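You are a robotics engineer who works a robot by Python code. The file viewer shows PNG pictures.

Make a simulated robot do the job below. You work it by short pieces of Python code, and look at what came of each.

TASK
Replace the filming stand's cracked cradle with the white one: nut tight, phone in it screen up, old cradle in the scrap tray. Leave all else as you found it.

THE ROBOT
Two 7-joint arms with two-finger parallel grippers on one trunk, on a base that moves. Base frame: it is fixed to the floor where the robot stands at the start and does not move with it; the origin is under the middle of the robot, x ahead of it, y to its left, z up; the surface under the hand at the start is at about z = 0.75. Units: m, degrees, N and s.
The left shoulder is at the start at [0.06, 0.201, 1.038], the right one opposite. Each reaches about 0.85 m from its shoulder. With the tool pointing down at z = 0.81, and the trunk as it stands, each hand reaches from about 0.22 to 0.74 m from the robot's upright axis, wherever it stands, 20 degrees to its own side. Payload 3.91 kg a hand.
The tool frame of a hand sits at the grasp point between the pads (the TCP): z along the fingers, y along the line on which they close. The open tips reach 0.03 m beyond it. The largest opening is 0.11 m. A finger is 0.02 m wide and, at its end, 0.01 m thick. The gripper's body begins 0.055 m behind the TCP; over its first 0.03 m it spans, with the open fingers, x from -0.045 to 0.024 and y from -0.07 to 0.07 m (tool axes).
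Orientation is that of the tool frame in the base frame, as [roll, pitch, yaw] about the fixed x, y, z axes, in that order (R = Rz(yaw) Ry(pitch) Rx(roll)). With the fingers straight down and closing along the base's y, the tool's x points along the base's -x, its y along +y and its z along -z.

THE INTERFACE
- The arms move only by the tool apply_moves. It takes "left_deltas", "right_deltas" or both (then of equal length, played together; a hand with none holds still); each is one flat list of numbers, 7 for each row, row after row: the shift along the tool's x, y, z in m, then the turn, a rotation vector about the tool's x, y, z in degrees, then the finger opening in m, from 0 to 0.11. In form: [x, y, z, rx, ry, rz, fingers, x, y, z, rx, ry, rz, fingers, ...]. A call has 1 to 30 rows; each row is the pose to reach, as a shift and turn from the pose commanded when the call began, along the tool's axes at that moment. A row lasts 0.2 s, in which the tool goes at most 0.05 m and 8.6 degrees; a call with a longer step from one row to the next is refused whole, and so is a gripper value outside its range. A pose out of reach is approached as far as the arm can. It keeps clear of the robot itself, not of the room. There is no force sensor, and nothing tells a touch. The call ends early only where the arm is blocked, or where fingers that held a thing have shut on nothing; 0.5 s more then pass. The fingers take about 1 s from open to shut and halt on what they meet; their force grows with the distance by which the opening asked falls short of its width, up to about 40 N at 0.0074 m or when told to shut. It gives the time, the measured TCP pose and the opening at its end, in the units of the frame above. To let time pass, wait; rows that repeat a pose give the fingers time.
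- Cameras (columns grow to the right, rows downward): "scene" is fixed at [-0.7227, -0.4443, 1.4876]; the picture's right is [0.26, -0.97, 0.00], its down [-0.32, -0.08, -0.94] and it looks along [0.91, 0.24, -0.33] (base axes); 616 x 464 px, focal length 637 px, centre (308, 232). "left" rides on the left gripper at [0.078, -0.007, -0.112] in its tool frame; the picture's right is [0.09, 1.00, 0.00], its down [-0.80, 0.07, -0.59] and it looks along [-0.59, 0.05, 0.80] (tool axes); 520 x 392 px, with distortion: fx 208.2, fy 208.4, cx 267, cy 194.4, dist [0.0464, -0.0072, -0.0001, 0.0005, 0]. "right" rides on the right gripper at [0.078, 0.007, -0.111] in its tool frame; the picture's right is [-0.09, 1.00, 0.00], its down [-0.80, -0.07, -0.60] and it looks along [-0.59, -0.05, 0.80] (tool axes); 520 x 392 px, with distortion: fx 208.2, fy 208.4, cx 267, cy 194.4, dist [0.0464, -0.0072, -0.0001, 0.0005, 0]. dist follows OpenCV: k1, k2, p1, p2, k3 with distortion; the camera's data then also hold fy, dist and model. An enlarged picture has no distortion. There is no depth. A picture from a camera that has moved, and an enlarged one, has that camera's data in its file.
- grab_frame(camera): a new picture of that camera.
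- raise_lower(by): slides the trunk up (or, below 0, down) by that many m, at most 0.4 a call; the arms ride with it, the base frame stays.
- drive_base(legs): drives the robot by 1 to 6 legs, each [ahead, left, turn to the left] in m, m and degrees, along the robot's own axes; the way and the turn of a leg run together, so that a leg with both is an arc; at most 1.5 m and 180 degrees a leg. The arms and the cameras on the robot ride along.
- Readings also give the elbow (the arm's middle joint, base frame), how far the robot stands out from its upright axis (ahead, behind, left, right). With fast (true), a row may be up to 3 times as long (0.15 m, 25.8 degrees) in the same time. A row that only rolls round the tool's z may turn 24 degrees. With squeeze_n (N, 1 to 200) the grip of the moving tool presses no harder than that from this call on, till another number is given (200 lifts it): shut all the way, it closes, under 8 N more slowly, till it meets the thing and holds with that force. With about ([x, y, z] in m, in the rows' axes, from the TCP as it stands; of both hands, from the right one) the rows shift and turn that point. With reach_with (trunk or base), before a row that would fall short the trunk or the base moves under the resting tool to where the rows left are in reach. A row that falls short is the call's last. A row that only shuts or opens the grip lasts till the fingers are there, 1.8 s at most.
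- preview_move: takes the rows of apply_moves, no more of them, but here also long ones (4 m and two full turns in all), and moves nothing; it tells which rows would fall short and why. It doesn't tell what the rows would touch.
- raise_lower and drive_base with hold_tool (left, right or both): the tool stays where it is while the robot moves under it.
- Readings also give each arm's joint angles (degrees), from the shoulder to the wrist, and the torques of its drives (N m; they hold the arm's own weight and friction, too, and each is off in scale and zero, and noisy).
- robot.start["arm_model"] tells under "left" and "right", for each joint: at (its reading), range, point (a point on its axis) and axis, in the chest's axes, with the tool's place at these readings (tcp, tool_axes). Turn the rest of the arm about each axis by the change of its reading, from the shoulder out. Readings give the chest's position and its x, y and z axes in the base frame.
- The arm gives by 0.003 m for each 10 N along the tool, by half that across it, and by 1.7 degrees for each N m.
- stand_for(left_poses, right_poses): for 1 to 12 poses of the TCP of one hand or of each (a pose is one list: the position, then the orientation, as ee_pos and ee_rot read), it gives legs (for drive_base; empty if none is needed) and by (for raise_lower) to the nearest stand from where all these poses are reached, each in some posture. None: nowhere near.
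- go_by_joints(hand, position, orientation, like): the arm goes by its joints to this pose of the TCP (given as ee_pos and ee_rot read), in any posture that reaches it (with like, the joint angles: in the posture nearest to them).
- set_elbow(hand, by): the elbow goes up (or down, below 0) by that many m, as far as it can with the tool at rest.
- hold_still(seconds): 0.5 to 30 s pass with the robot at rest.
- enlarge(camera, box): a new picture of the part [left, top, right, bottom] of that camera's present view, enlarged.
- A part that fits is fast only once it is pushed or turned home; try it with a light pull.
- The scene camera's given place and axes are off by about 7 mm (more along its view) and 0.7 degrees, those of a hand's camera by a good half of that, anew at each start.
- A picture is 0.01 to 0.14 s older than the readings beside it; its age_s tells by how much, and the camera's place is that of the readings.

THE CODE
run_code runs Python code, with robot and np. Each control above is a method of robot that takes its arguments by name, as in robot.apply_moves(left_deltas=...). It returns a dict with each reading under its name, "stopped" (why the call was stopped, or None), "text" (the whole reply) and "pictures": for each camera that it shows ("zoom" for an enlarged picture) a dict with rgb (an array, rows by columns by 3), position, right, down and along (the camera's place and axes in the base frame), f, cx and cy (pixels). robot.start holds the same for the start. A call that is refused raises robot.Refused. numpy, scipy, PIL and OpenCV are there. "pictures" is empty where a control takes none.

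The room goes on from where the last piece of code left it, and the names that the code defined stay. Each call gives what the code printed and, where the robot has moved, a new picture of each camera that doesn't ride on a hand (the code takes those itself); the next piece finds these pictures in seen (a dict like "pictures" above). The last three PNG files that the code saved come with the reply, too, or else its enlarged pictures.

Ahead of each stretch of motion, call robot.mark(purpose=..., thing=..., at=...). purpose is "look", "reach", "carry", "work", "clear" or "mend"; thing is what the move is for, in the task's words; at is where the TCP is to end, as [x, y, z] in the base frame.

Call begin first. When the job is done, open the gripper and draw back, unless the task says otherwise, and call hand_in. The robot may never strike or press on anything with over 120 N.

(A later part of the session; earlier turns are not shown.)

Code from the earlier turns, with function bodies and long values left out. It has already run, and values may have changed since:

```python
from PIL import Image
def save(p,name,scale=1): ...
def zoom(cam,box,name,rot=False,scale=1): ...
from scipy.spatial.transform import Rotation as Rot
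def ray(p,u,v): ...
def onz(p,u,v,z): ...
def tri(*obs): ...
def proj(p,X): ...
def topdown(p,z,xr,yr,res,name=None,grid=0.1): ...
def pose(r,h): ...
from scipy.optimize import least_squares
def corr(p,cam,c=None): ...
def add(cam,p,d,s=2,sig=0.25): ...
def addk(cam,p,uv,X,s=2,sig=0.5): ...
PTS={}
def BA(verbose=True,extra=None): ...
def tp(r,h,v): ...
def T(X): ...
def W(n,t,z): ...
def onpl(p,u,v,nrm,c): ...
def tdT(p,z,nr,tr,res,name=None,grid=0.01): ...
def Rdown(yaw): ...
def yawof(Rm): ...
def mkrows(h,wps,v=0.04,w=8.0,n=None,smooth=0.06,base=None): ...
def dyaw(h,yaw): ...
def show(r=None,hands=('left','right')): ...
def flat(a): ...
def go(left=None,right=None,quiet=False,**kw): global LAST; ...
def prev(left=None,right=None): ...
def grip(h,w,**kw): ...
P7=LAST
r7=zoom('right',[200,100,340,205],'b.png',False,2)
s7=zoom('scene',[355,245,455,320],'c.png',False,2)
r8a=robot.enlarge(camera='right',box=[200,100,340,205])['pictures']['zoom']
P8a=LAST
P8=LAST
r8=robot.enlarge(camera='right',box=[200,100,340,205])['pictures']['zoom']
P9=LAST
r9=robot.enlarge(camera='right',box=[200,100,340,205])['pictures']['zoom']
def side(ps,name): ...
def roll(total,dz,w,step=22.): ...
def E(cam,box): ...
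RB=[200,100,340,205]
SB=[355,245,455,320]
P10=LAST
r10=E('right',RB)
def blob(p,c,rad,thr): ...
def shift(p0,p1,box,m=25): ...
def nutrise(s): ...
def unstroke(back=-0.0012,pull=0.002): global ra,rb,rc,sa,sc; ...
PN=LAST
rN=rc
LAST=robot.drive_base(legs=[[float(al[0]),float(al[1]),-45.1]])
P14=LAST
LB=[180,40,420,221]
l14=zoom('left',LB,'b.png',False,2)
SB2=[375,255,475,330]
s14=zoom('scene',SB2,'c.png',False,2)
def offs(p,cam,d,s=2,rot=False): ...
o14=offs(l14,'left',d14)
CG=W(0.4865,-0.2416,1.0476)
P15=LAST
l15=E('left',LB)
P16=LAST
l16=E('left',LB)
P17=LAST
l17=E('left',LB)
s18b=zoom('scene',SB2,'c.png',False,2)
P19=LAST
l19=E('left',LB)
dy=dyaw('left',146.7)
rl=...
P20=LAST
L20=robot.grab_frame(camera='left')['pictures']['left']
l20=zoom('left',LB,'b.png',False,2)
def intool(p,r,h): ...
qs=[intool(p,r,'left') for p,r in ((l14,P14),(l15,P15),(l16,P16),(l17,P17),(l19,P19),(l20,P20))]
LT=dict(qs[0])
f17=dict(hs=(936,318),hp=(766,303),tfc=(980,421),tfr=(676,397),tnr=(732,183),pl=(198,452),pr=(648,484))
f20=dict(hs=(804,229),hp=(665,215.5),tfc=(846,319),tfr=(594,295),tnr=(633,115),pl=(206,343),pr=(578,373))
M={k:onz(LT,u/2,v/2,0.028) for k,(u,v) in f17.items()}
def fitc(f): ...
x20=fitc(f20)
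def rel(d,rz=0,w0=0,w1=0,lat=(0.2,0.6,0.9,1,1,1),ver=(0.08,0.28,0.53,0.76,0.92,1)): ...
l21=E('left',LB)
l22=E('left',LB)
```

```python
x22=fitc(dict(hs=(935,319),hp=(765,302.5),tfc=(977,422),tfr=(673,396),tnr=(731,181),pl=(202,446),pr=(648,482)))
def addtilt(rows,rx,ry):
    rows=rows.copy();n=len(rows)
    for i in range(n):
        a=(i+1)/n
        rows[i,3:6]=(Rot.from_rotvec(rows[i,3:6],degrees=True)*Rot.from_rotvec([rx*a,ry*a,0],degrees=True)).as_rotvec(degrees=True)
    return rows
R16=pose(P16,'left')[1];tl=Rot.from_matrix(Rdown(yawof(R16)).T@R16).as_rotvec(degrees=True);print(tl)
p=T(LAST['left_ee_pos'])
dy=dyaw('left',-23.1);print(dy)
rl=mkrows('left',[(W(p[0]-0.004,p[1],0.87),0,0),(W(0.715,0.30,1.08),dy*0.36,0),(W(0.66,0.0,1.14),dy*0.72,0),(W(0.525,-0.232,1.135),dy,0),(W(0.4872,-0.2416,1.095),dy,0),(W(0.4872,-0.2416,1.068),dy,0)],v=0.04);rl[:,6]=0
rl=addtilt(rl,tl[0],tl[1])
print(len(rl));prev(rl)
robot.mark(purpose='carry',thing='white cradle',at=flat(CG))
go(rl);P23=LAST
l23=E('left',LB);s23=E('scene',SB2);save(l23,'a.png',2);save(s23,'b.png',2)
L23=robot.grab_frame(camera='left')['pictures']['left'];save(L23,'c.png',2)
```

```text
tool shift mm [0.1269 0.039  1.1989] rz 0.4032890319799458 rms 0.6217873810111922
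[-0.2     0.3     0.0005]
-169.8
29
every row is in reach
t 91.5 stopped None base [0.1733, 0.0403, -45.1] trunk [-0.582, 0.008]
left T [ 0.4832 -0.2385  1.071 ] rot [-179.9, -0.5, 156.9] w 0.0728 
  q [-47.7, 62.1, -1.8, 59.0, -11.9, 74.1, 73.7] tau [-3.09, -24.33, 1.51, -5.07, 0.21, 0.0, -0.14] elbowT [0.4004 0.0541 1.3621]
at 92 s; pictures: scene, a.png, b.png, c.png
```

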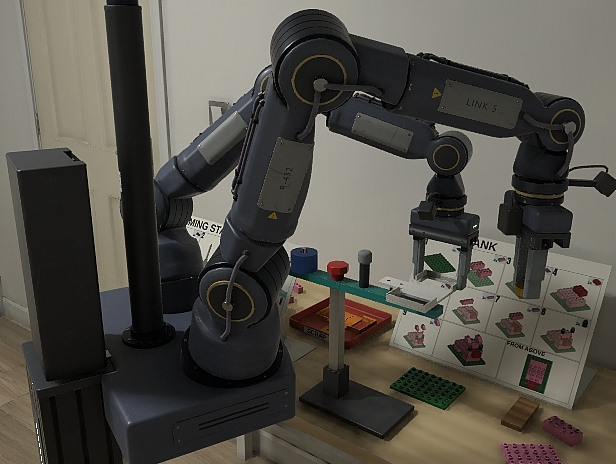

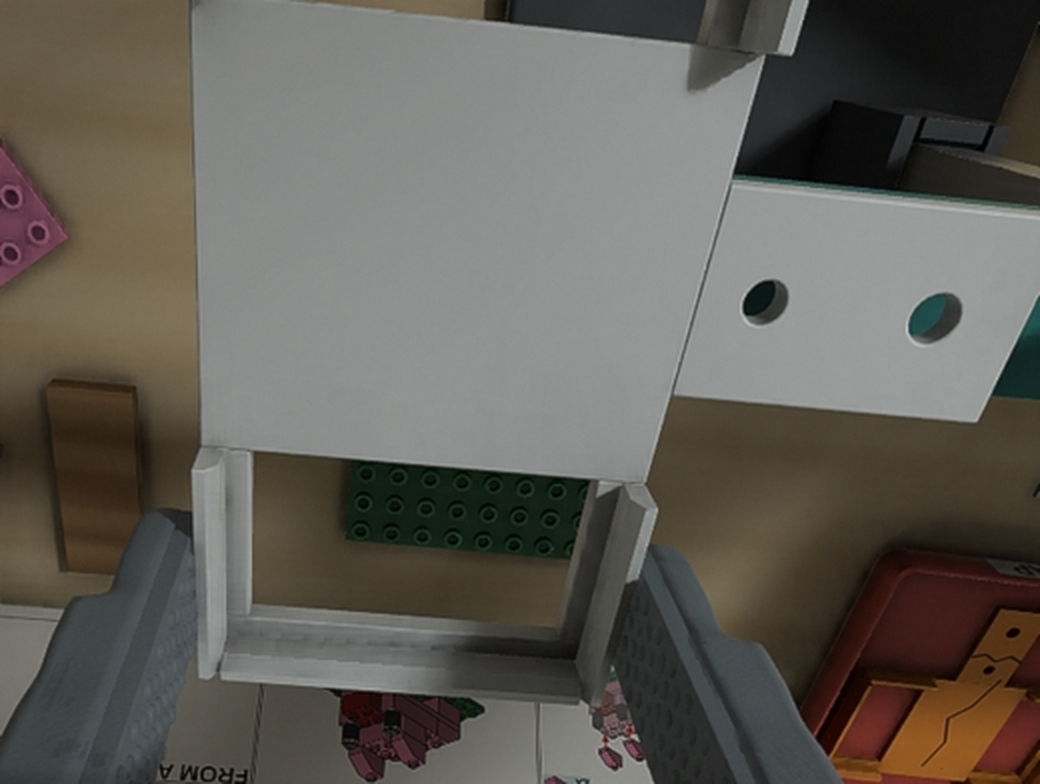

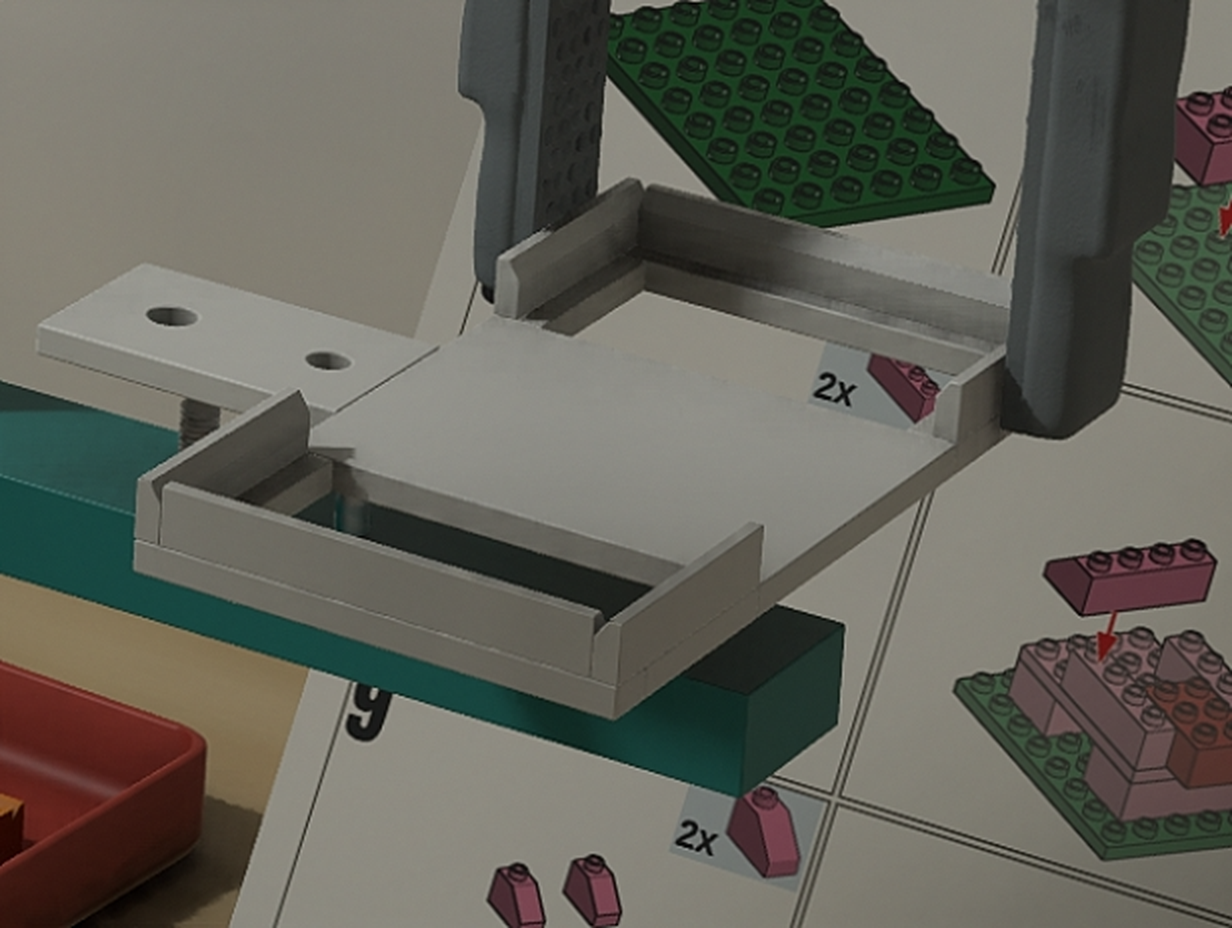

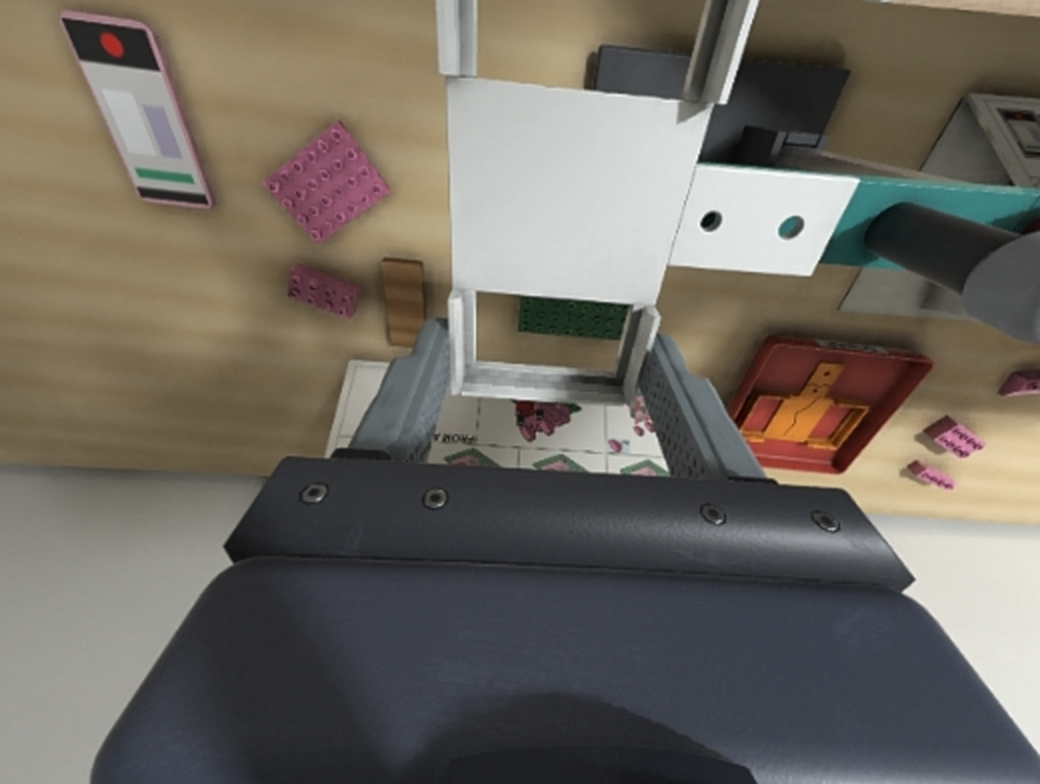

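```python
def camat(q,pp,Rm):
    o=dict(q);o['position']=pp+Rm@q['position']
    for k in ('right','down','along'): o[k]=Rm@q[k]
    return o
def edge_v(p,u,v0,v1):
    a=p['rgb'][v0:v1,u-2:u+3].astype(float).mean(1);c=(a[:,0]-a[:,2])/(a.sum(1))
    g=np.diff(c);i=g.argmax();w=np.clip(g[max(i-2,0):i+3],0,None);return v0+max(i-2,0)+0.5+(w*np.arange(len(w))).sum()/w.sum()
Sc=corr(s14,'scene')
p16,R16=pose(P16,'left');p16=p16-o14
# reference: holes on stud / pin axes
c16=camat(LT,p16,R16)
boxes={'pink':((0,85,32,135),0.757),'blk':((12,188,70,205),0.762),'g1':((175,245,215,280),0.758),'g2':((225,250,275,285),0.758),'sock':((428,42,505,60),0.81)}
FAR={k:onz(c16,(b[0]+b[2])/2,(b[1]+b[3])/2,z) for k,(b,z) in boxes.items()}
def boomn(c,l): return T(onz(c,514,edge_v(l,514,175,222),1.0155))[0]
def solve(l,P,hs,hp,Mh):
    sh={k:shift(l16,l,b,30) for k,(b,z) in boxes.items()}
    pp,Rm=pose(P,'left');pp=pp-o14
    def res(x):
        R2=Rot.from_rotvec(x[3:]).as_matrix()@Rm;c=camat(LT,pp+x[:3],R2);r=[]
        for k,(b,z) in boxes.items():
            if sh[k][2]>0.7: r+=list((proj(c,FAR[k])[0]-[(b[0]+b[2])/2,(b[1]+b[3])/2]-sh[k][:2])/0.7)
        r.append((boomn(c,l)-boomn(c16,l16))/0.0002)
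        for k,uv,ref in (('hs',hs,HS16),('hp',hp,HP16)):
            r+=list(((proj(Sc,pp+x[:3]+R2@Mh[k])[0]-proj(Sc,p16+R16@M[k])[0])-(np.array(uv)-ref)/2)/0.4)
        return np.r_[r,x[:3]/0.003,x[3:]/np.radians(0.3)]
    o=least_squares(res,np.zeros(6),x_scale=0.001,loss='soft_l1');x=o.x
    R2=Rot.from_rotvec(x[3:]).as_matrix()@Rm;p2=pp+x[:3]
    print('res',np.round(o.fun,1))
    for k in ('hs','hp'): print(k,'off seat (T) mm',T(p2+R2@Mh[k]-p16-R16@M[k])*1000)
    print('rot vs ref',T(Rot.from_matrix(R2@R16.T).as_rotvec(degrees=True)))
    return p2,R2
def crop(p,box,s=6): return np.array(Image.fromarray(p['rgb'][box[1]:box[3],box[0]:box[2]]).resize(((box[2]-box[0])*s,(box[3]-box[1])*s),Image.BICUBIC))
Image.fromarray(np.vstack([crop(s14,(70,185,210,275),8),crop(s18b,(70,185,210,275),8)])).save('a.png')
HS16=np.array([197.5,453.5]);HP16=np.array([353.5,497.])
MW={k:Rot.from_rotvec([0,0,x22[3]]).apply(v)+x22[:3] for k,v in M.items()}
MW['hs']=onz(LT,934.5/2,318.5/2,0.0284);MW['hp']=onz(LT,765/2,302/2,0.0286)
print([edge_v(l,514,175,222) for l in (l16,l17,l23)])
solve(l17,P17,(203.5,316),(360,358.5),M)
p23,R23=solve(l23,P23,(171.5,316.5),(327.5,360.5),MW)
Rr=robot.grab_frame(camera='right')['pictures']['right'];save(Rr,'b.png',2)
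```

```text
[np.float64(209.2130658972632), np.float64(187.71449695493118), np.float64(198.75154270396013)]
res [ -0.5   0.8  -0.3  -0.2 -22.5  -2.2  22.1   1.7   0.8  -0.2  -0.3  -0.2   0.2   0.2  -0.3   0.7   0.2   0.2   0.   -0.2  -0.2]
hs off seat (T) mm [ 0.7044  0.6623 21.3833]
hp off seat (T) mm [ 0.679   0.6623 21.3706]
rot vs ref [ 0.0284 -0.0465 -0.0571]
res [-1.1  0.6 -1.  -0.4 -0.3 -0.1 21.8  1.5  1.4 -0.5 -0.5  0.1  0.3  0.  -0.8  0.4  0.1 -0.4  0.2 -0.4 -0. ]
hs off seat (T) mm [-3.1816  3.7229 21.7702]
hp off seat (T) mm [-3.3536  3.7308 21.665 ]
rot vs ref [-0.21    0.1153 -0.0107]
at 92 s; pictures: a.png, b.png
```

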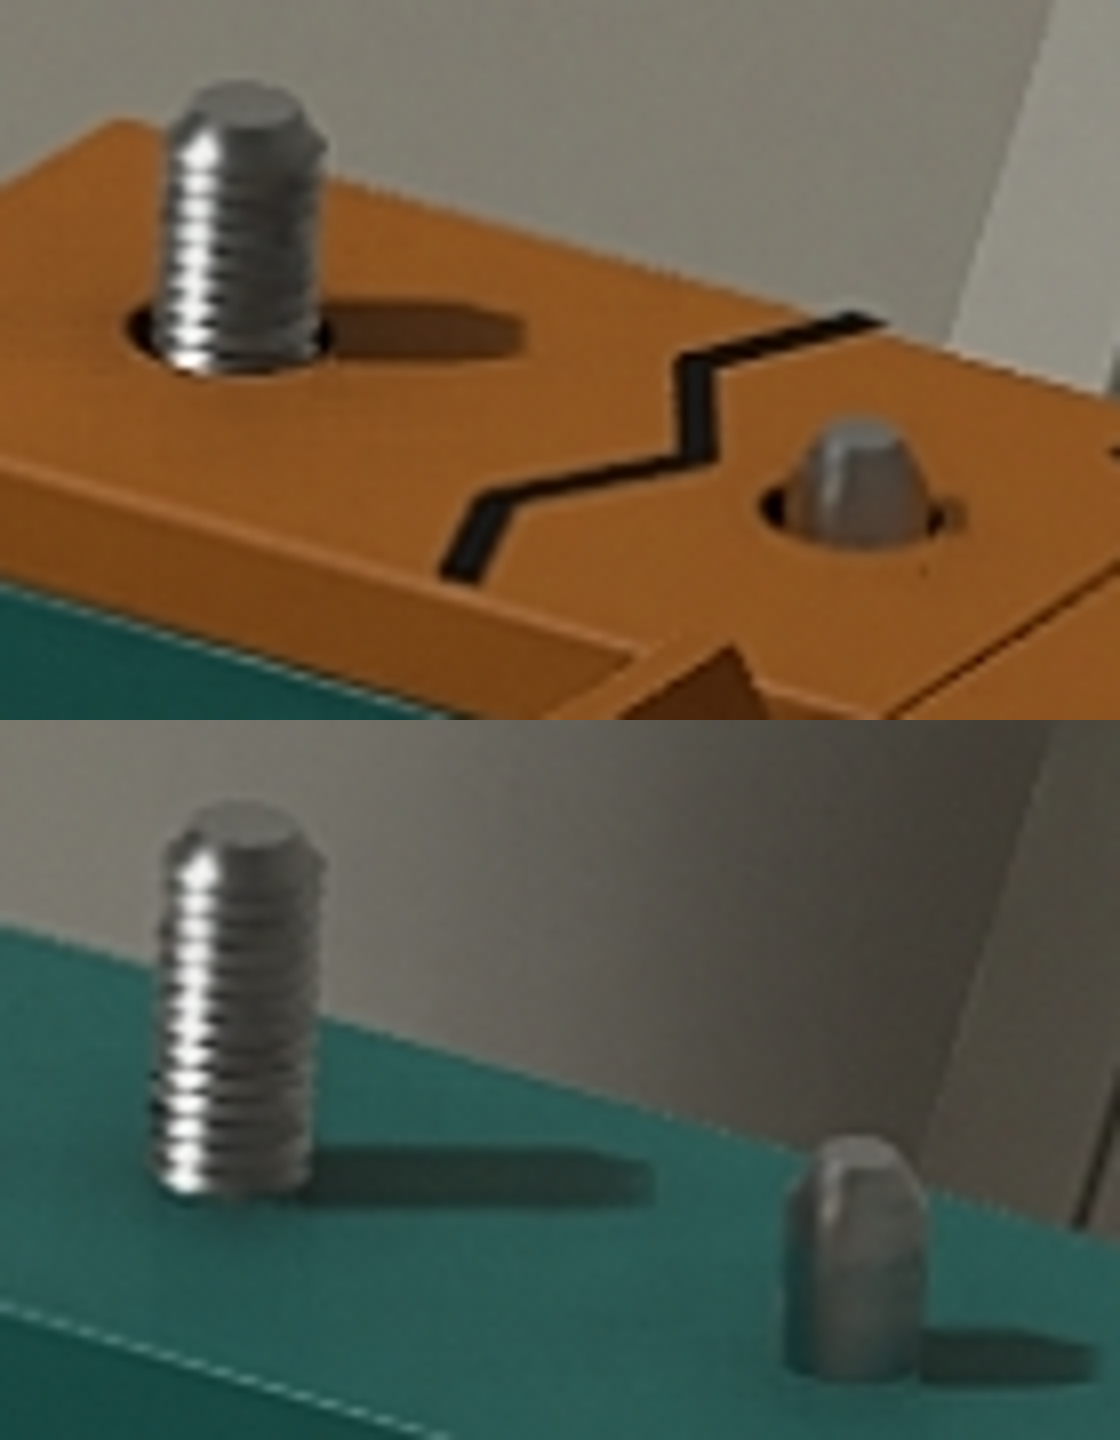

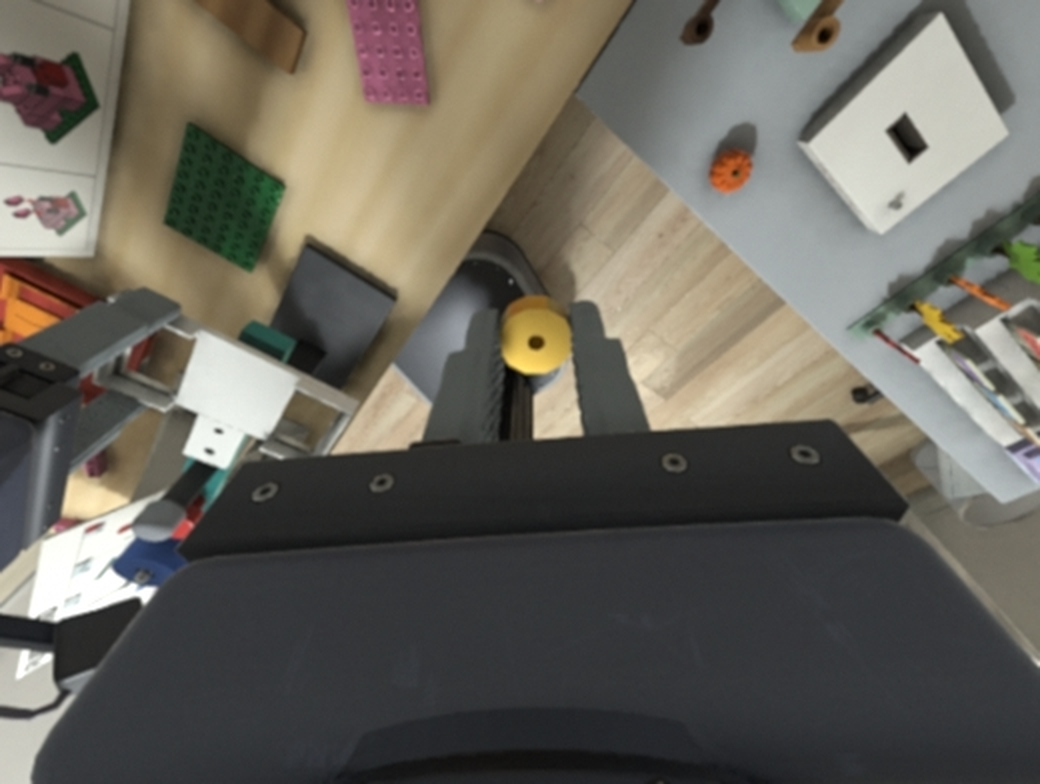

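```python
boxes={'pink':((0,85,32,135),0.757),'blk':((12,188,70,205),0.762),'g1':((165,262,200,286),0.758),'sock':((428,42,505,60),0.81)}
FAR={k:onz(c16,(b[0]+b[2])/2,(b[1]+b[3])/2,z) for k,(b,z) in boxes.items()}
solve(l17,P17,(203.5,316),(360,358.5),M)
p23,R23=solve(l23,P23,(171.5,316.5),(327.5,360.5),MW)
off=np.mean([p23+R23@MW[k]-p16-R16@M[k] for k in ('hs','hp')],0)
d=R23.T@(-off+W(0.0003,0,0.0145));print(d)
go(left=rel(d,0,0,0,lat=(0.3,0.75,1,1),ver=(0.15,0.45,0.8,1)));P24=LAST
l24=E('left',LB);s24=E('scene',SB2);save(l24,'a.png',2);save(s24,'b.png',2)
```

```text
res [-0.5  0.7 -0.4 -0.2  0.1 -0.1  0.9 -0.  -0.2 -0.2  0.2  0.2 -0.4  0.7  0.2  0.2  0.  -0.1 -0.1]
hs off seat (T) mm [ 0.7445  0.6872 21.358 ]
hp off seat (T) mm [ 0.7269  0.6873 21.349 ]
rot vs ref [ 0.0202 -0.0339 -0.0396]
res [-0.8  0.9 -0.7 -0.2  0.2 -0.   1.7 -0.1 -0.3  0.1  0.5  0.  -0.9  0.4  0.1 -0.4  0.1 -0.2 -0. ]
hs off seat (T) mm [-3.0784  3.781  21.7026]
hp off seat (T) mm [-3.2481  3.7888 21.6189]
rot vs ref [-0.2579  0.1677 -0.0053]
[-0.0035 -0.0038  0.0071]
t 92.6 stopped None base [0.1733, 0.0403, -45.1] trunk [-0.582, 0.008]
left T [ 0.4872 -0.243   1.0636] rot [-179.9, -0.5, 156.9] w 0.0728 
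  q [-47.4, 63.4, -1.9, 57.8, -11.9, 73.8, 73.5] tau [-3.42, -24.49, 1.52, -4.87, 0.21, -0.07, -0.15] elbowT [0.4017 0.0458 1.3567]
at 93 s; pictures: scene, a.png, b.png
```

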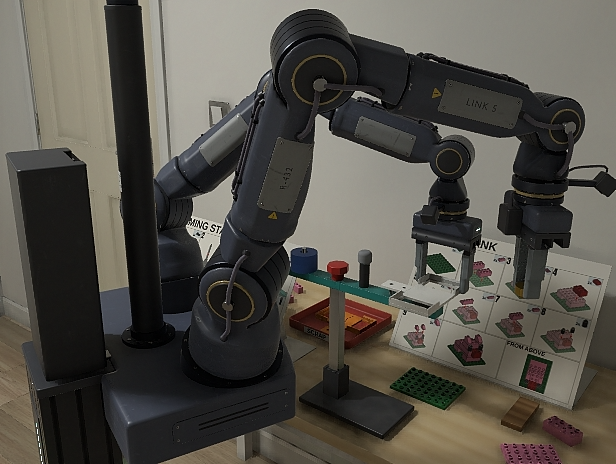

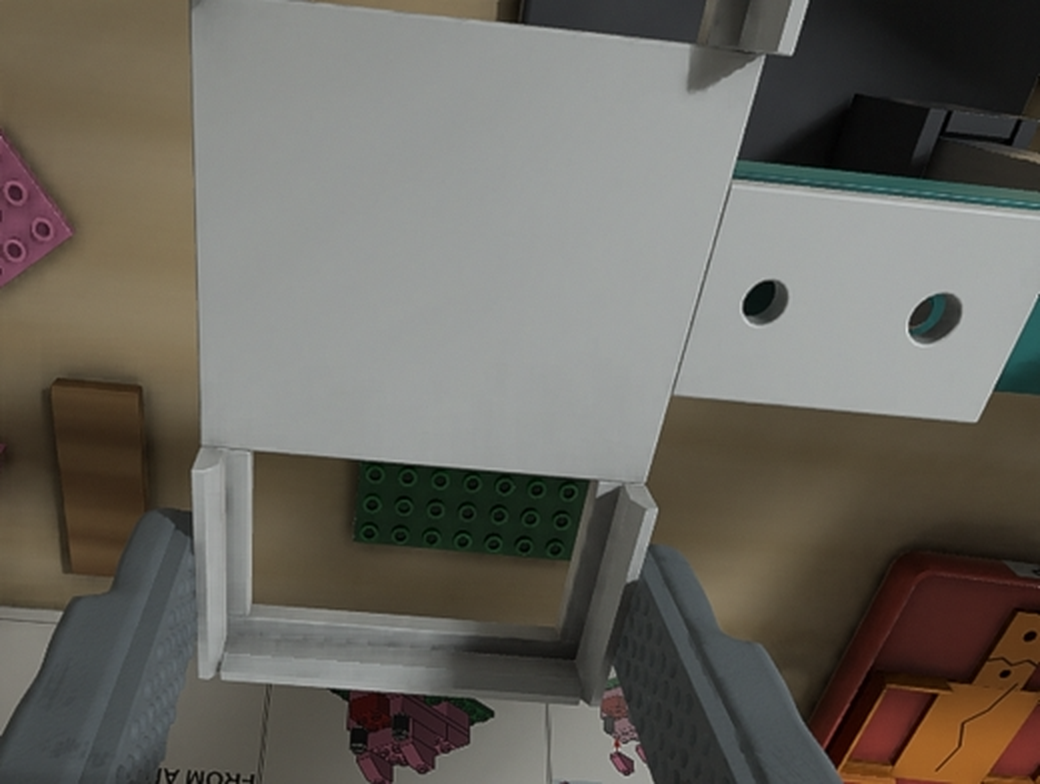

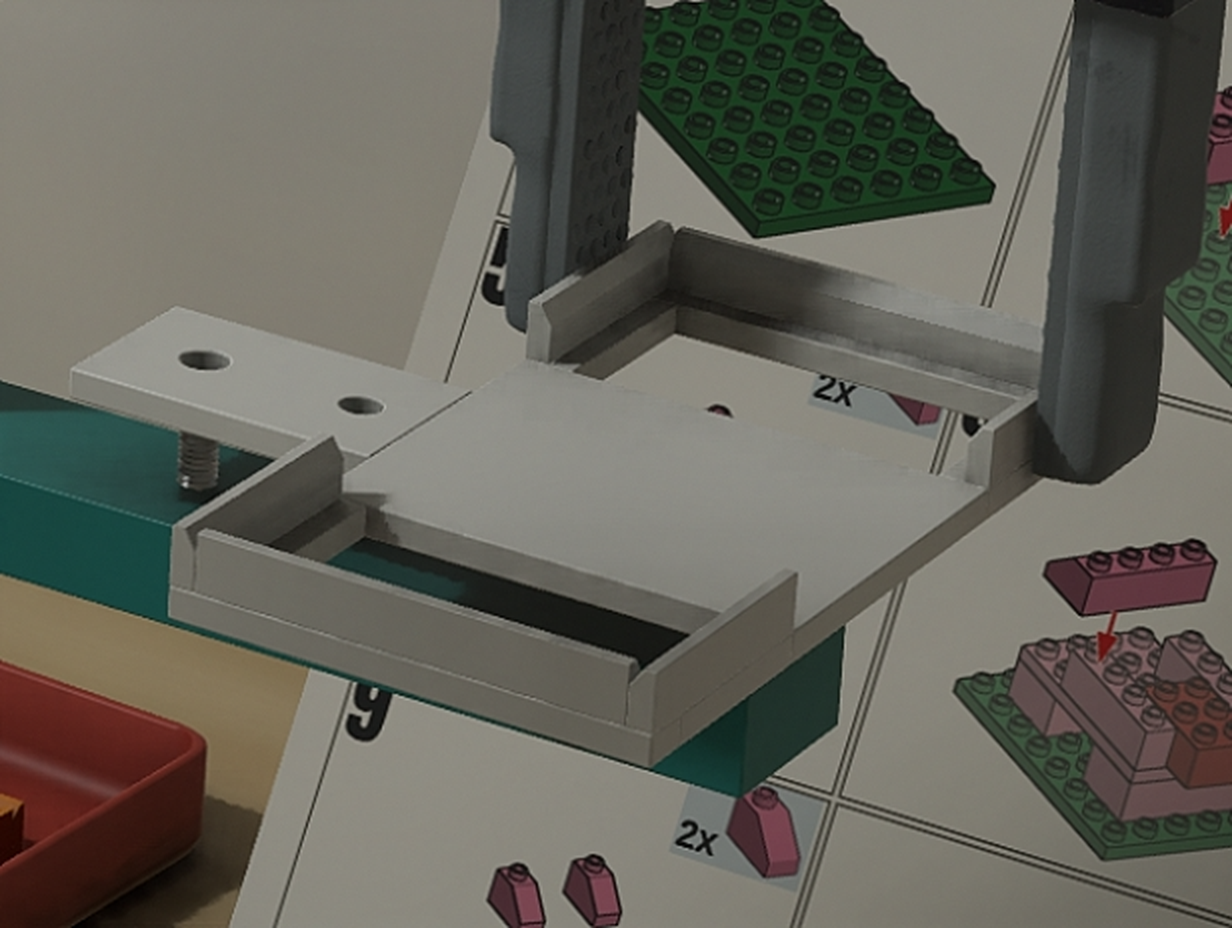

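```python
p24,R24=solve(l24,P24,(204.5,360),(360.5,405),MW)
off=np.mean([p24+R24@MW[k]-p16-R16@M[k] for k in ('hs','hp')],0)
d=R24.T@(-off+W(0.0003,0,0.0075));print(d)
assert np.abs(d[:2]).max()<0.001
go(left=rel(d,0,0,0,lat=(0.7,1,1,1),ver=(0.15,0.45,0.8,1)));P25=LAST
l25=E('left',LB);s25=E('scene',SB2);save(l25,'a.png',2);save(s25,'b.png',2)
```

```text
res [-1.   0.4 -0.   0.  -0.1  0.1  0.8 -0.3 -0.3 -0.1  0.8  0.1 -1.3  0.2  0.4 -0.2  0.1 -0.   0. ]
hs off seat (T) mm [-0.0868 -0.3598 14.896 ]
hp off seat (T) mm [-0.247  -0.3521 14.8216]
rot vs ref [-0.2785  0.2046  0.0163]
[-0.0005  0.0004  0.0074]
t 93.7 stopped None base [0.1733, 0.0403, -45.1] trunk [-0.582, 0.008]
left T [ 0.4864 -0.2424  1.0568] rot [-179.9, -0.5, 156.9] w 0.0728 
  q [-47.3, 63.7, -2.0, 58.5, -12.0, 72.9, 73.5] tau [-2.85, -23.59, 1.24, -5.03, 0.25, -0.07, -0.22] elbowT [0.4059 0.0442 1.3555]
at 94 s; pictures: scene, a.png, b.png
```

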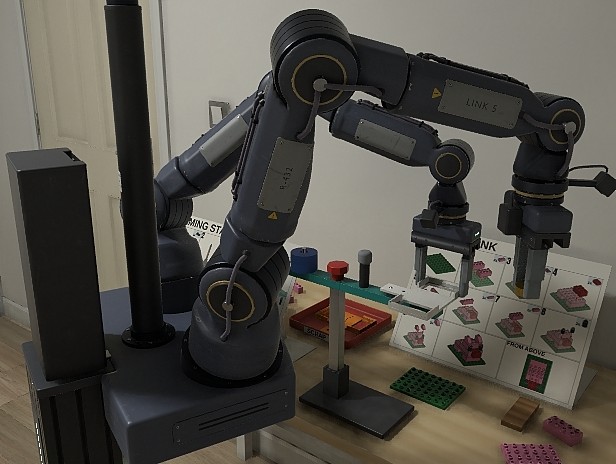

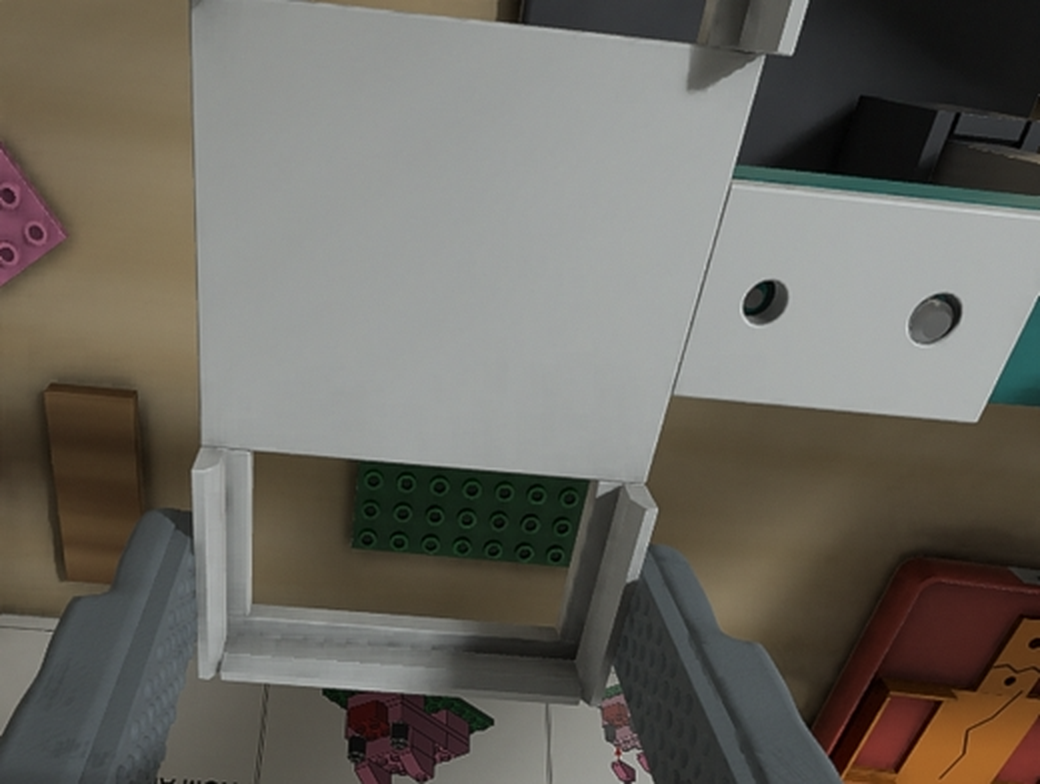

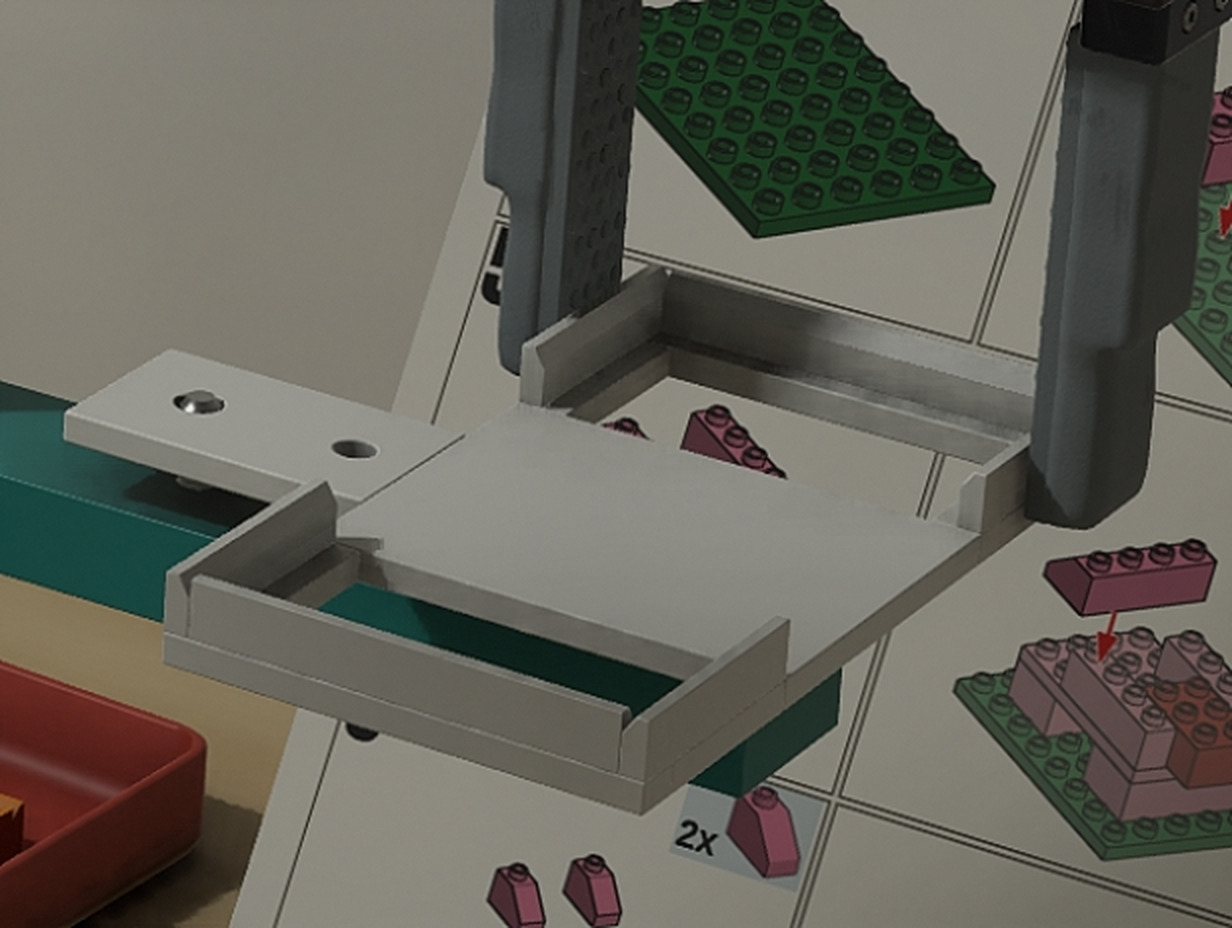

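```python
d=R24.T@W(0.0002,0,-0.0083)
go(left=rel(d,0,0,0,lat=(0.7,1,1,1),ver=(0.2,0.55,0.85,1)));P26=LAST
l26=E('left',LB);s26=E('scene',SB2);save(l26,'a.png',2);save(s26,'b.png',2)
```

```text
t 95.0 stopped None base [0.1733, 0.0403, -45.1] trunk [-0.582, 0.008]
left T [ 0.4869 -0.2426  1.0498] rot [-179.8, -0.7, 156.9] w 0.0728 
  q [-47.0, 64.1, -2.0, 59.1, -12.0, 71.7, 73.4] tau [-3.21, -23.01, 1.16, -4.82, 0.18, -0.05, -0.15] elbowT [0.4046 0.0468 1.3541]
at 95 s; pictures: scene, a.png, b.png
```

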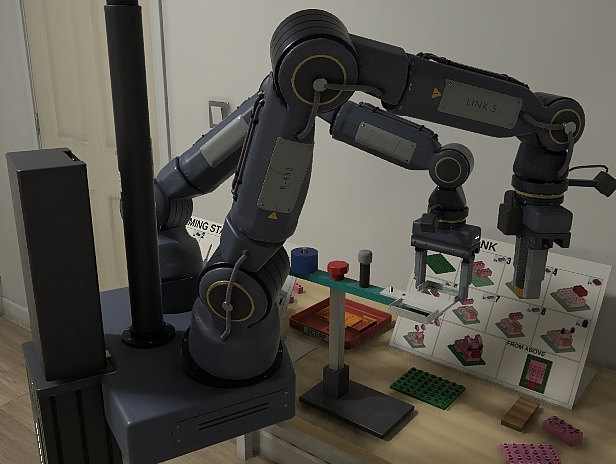

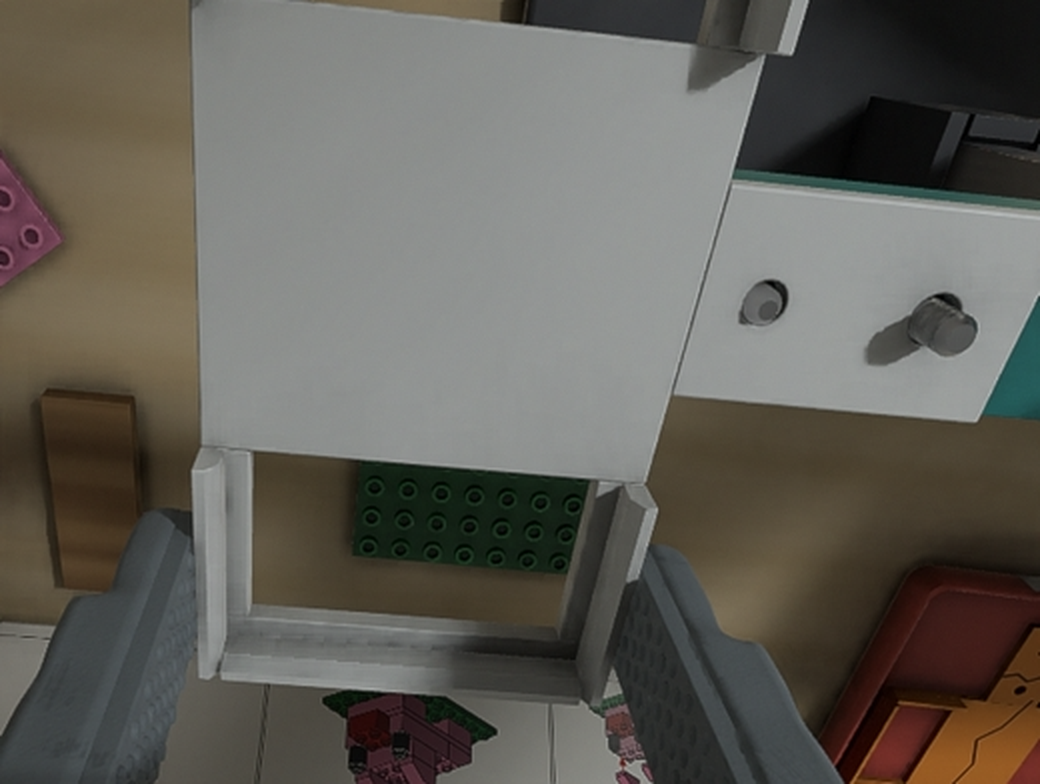

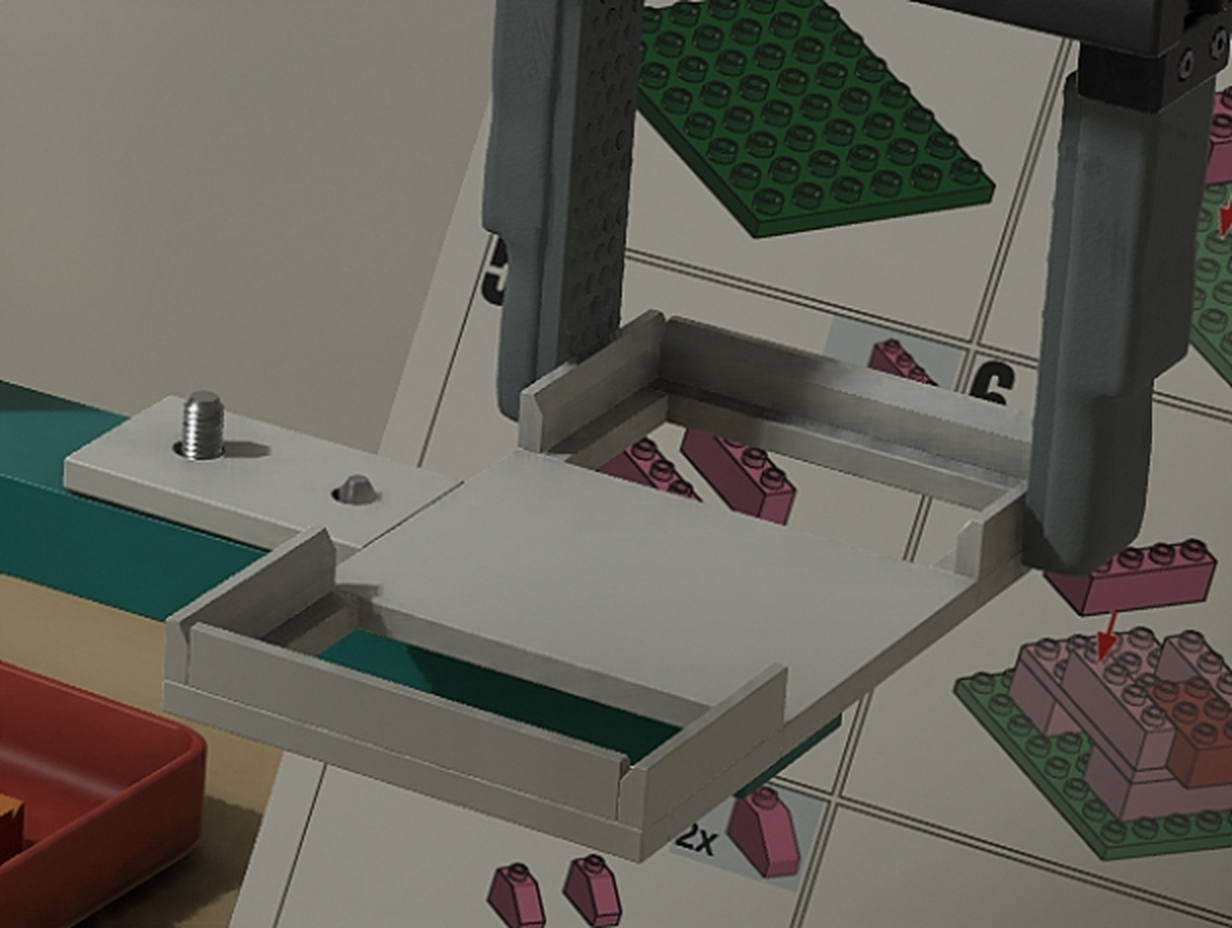

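```python
robot.mark(purpose='clear',thing='white cradle',at=flat(W(0.53,0.11,1.16)))
grip('left',0.088,quiet=True)
s27=E('scene',SB2);print(shift(s26,s27,(30,190,250,330)))
p=T(LAST['left_ee_pos'])
rl=mkrows('left',[(W(p[0],p[1],1.11),0,0.088),(W(0.51,-0.17,1.16),0,0.088),(W(0.53,0.11,1.16),0,0.088)],v=0.042)
rr=mkrows('right',[(W(0.42,-0.22,1.125),dyaw('right',143)*0.85,0),(W(0.4355,-0.1695,1.10),dyaw('right',143),0),(W(0.4355,-0.1695,1.076),dyaw('right',143),0)],v=0.032);rr[:,6]=0
rr=np.r_[np.zeros((7,7)),rr];n=max(len(rl),len(rr))
rl=np.r_[rl,np.repeat(rl[-1:],n-len(rl),0)];rr=np.r_[rr,np.repeat(rr[-1:],n-len(rr),0)]
print(n,[round(float(np.linalg.norm((tp(LAST,'left',a[:3])-tp(LAST,'right',b[:3]))[:2])),2) for a,b in zip(rl,rr)])
prev(rl,rr)
robot.mark(purpose='carry',thing='nut',at=flat(W(0.4355,-0.1695,1.061)))
go(rl,rr);P28=LAST;print(LAST['text'].split('right_elbow')[1][:120])
r28=E('right',RB);s28=E('scene',SB)
L28=robot.grab_frame(camera='left')['pictures']['left'];uv=proj(corr(L28,'left'),W(0.4355,-0.1695,1.035))[0];print(uv)
u0=int(max(uv[0]-45,0));v0=int(max(uv[1]-34,0));LB2=[u0,v0,u0+90,v0+68]
l28=E('left',LB2)
save(r28,'a.png',2);save(s28,'b.png',2);save(l28,'c.png',2)
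```

```text
[-1.9741  0.9594  0.9309]
20 [0.25, 0.26, 0.27, 0.3, 0.33, 0.36, 0.4, 0.43, 0.44, 0.45, 0.46, 0.46, 0.44, 0.41, 0.38, 0.35, 0.33, 0.3, 0.3, 0.3]
every row is in reach
t 100.9 stopped None base [0.1733, 0.0403, -45.1] trunk [-0.582, 0.008]
left T [0.5308 0.1124 1.1573] rot [-180.0, -0.2, 156.5] w 0.0878 
  q [-31.5, 7.3, -9.9, 109.4, -18.0, 72.0, 50.4] tau [-1.78, -5.92, 2.25, -5.17, 0.22, -0.02, -0.14] elbowT [0.3428 0.3441 1.461 ]
right T [ 0.4355 -0.1712  1.076 ] rot [179.8, 0.0, -37.0] w 0.0254 
  q [14.9, 21.1, 39.6, 114.8, -36.2, 62.9, -143.6] tau [-3.3, -8.8, 2.75, -5.47, -0.1, -0.04, -0.04] elbowT [ 0.18   -0.2744  1.4235]
: [0.0579, -0.323, 1.4235]
left joints allow a turn about the tool's z of: [220.0, -120.0]
right joints allow a turn abo
[-85.7435 -24.135 ]
at 101 s; pictures: scene, a.png, b.png, c.png
```

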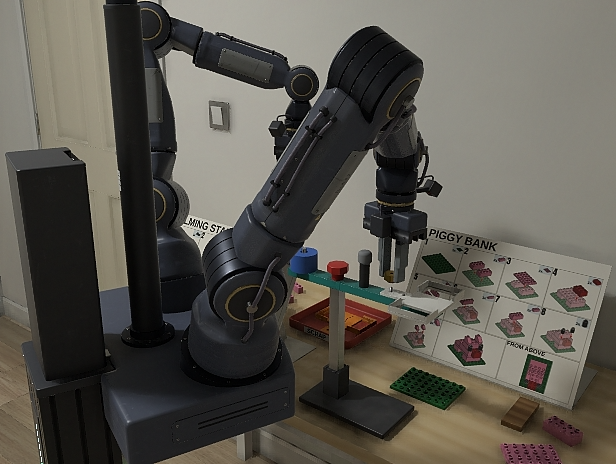

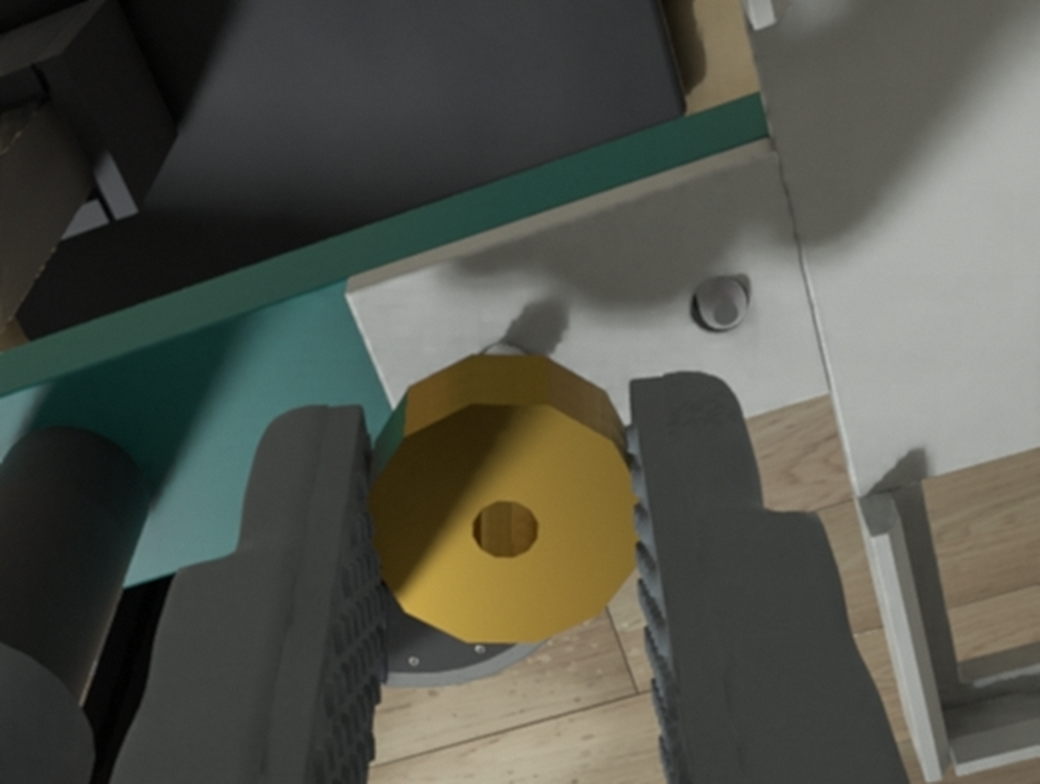

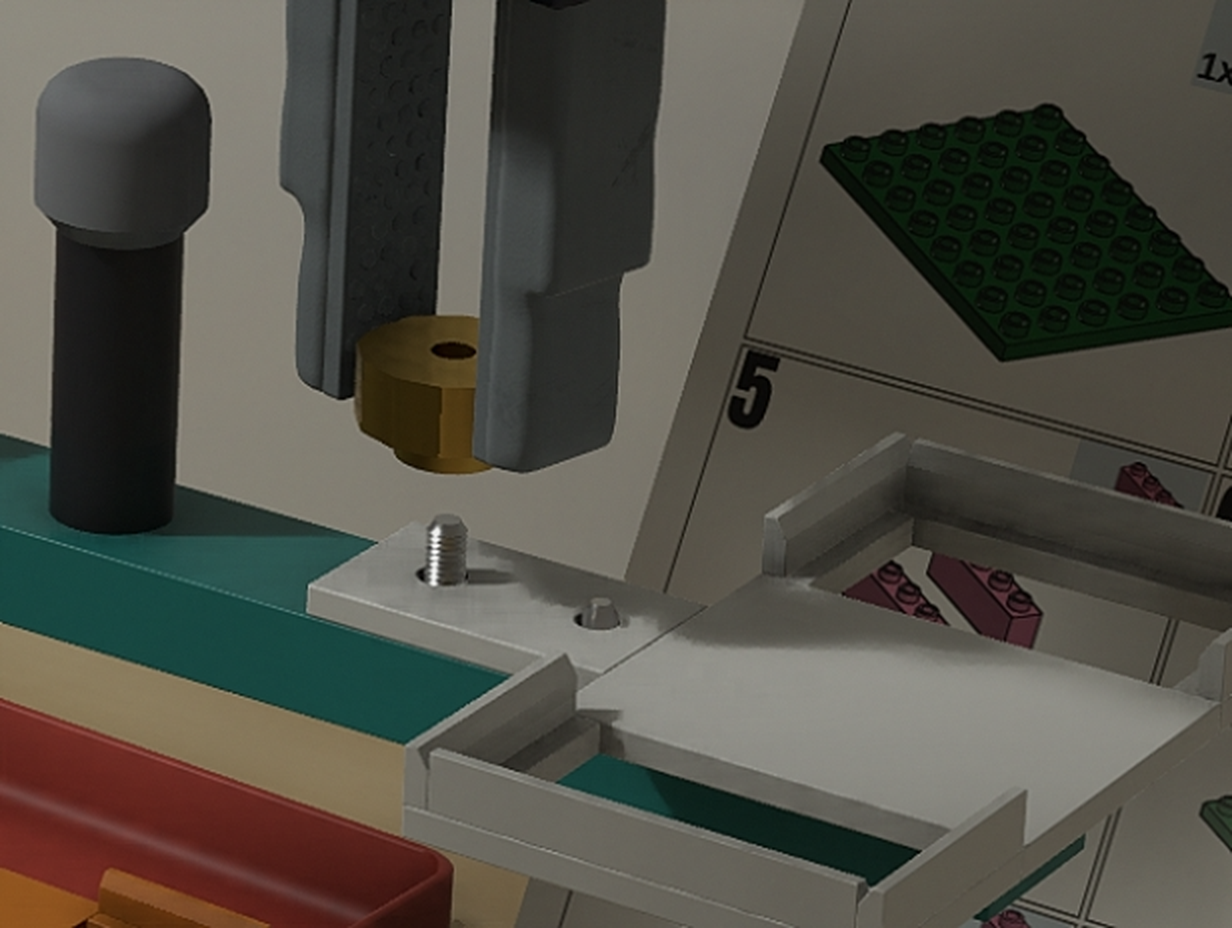

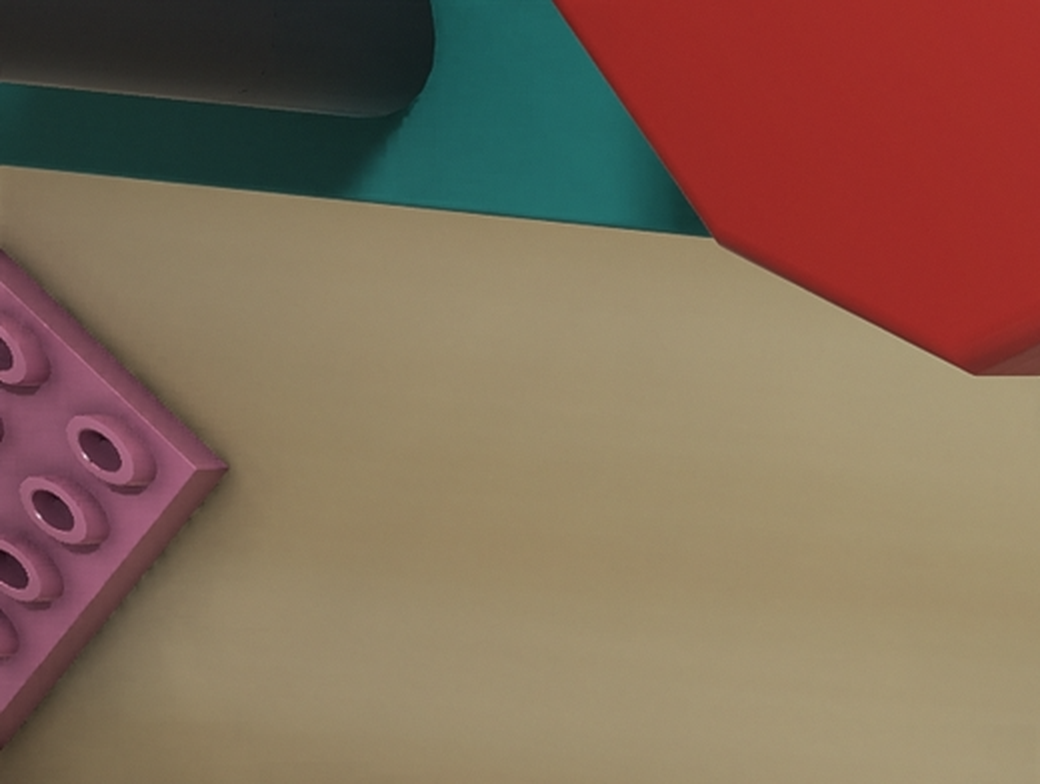

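```python
qs=[intool(p,r,'right') for p,r in ((r7,P7),(r8a,P8a),(r8,P8),(r9,P9),(r10,P10),(rN,PN),(r28,P28))]
RT=dict(qs[0])
for k in ('position','right','down','along'): RT[k]=np.mean([q[k] for q in qs],0)
Sn=corr(s7,'scene')
def nutpos(P,uvn,uvp,uvs):
    pp,Rm=pose(P,'right')
    def res(x):
        c=camat(RT,x[:3],Rm);N=x[:3]+Rm@onz(RT,uvn[0]/2,uvn[1]/2,x[3])
        return np.r_[proj(c,PTS['pin3'])[0]-np.array(uvp)/2,proj(Sn,N)[0]-np.array(uvs)/2,(x[3]-0.0207)/0.0002]
    o=least_squares(res,np.r_[pp,0.0205],x_scale=0.001);x=o.x
    nt=onz(RT,uvn[0]/2,uvn[1]/2,x[3]);N=x[:3]+Rm@nt
    print('nut top T',T(N),'in tool',nt,'tcp',T(x[:3]),'read',T(pp),o.fun);return N
side([rN,r28],'a.png');save(r8a,'b.png',2);save(r9,'c.png',2)
N28=nutpos(P28,(505.5,529),(724,315),(453.5,350))
print('stud',T(PTS['stud']),'nut2',T(PTS['nut2']),'pin',T(PTS['pin3']),proj(Sn,[PTS['stud'],PTS['nut2'],PTS['pin3']])*2)
```

```text
nut top T [ 0.4365 -0.1686  1.0551] in tool [-0.     -0.0007  0.0207] tcp [ 0.4364 -0.1693  1.0758] read [ 0.4355 -0.1712  1.076 ] [ 0.6981 -0.6618  1.2488  0.3172  0.1973]
stud [ 0.4364 -0.1688  1.0283] nut2 [ 0.4354 -0.1694  1.036 ] pin [ 0.4363 -0.1948  1.0228] [[447.4583 520.9411]
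 [450.3353 475.4766]
 [601.4301 601.6631]]
at 101 s; pictures: a.png, b.png, c.png
```

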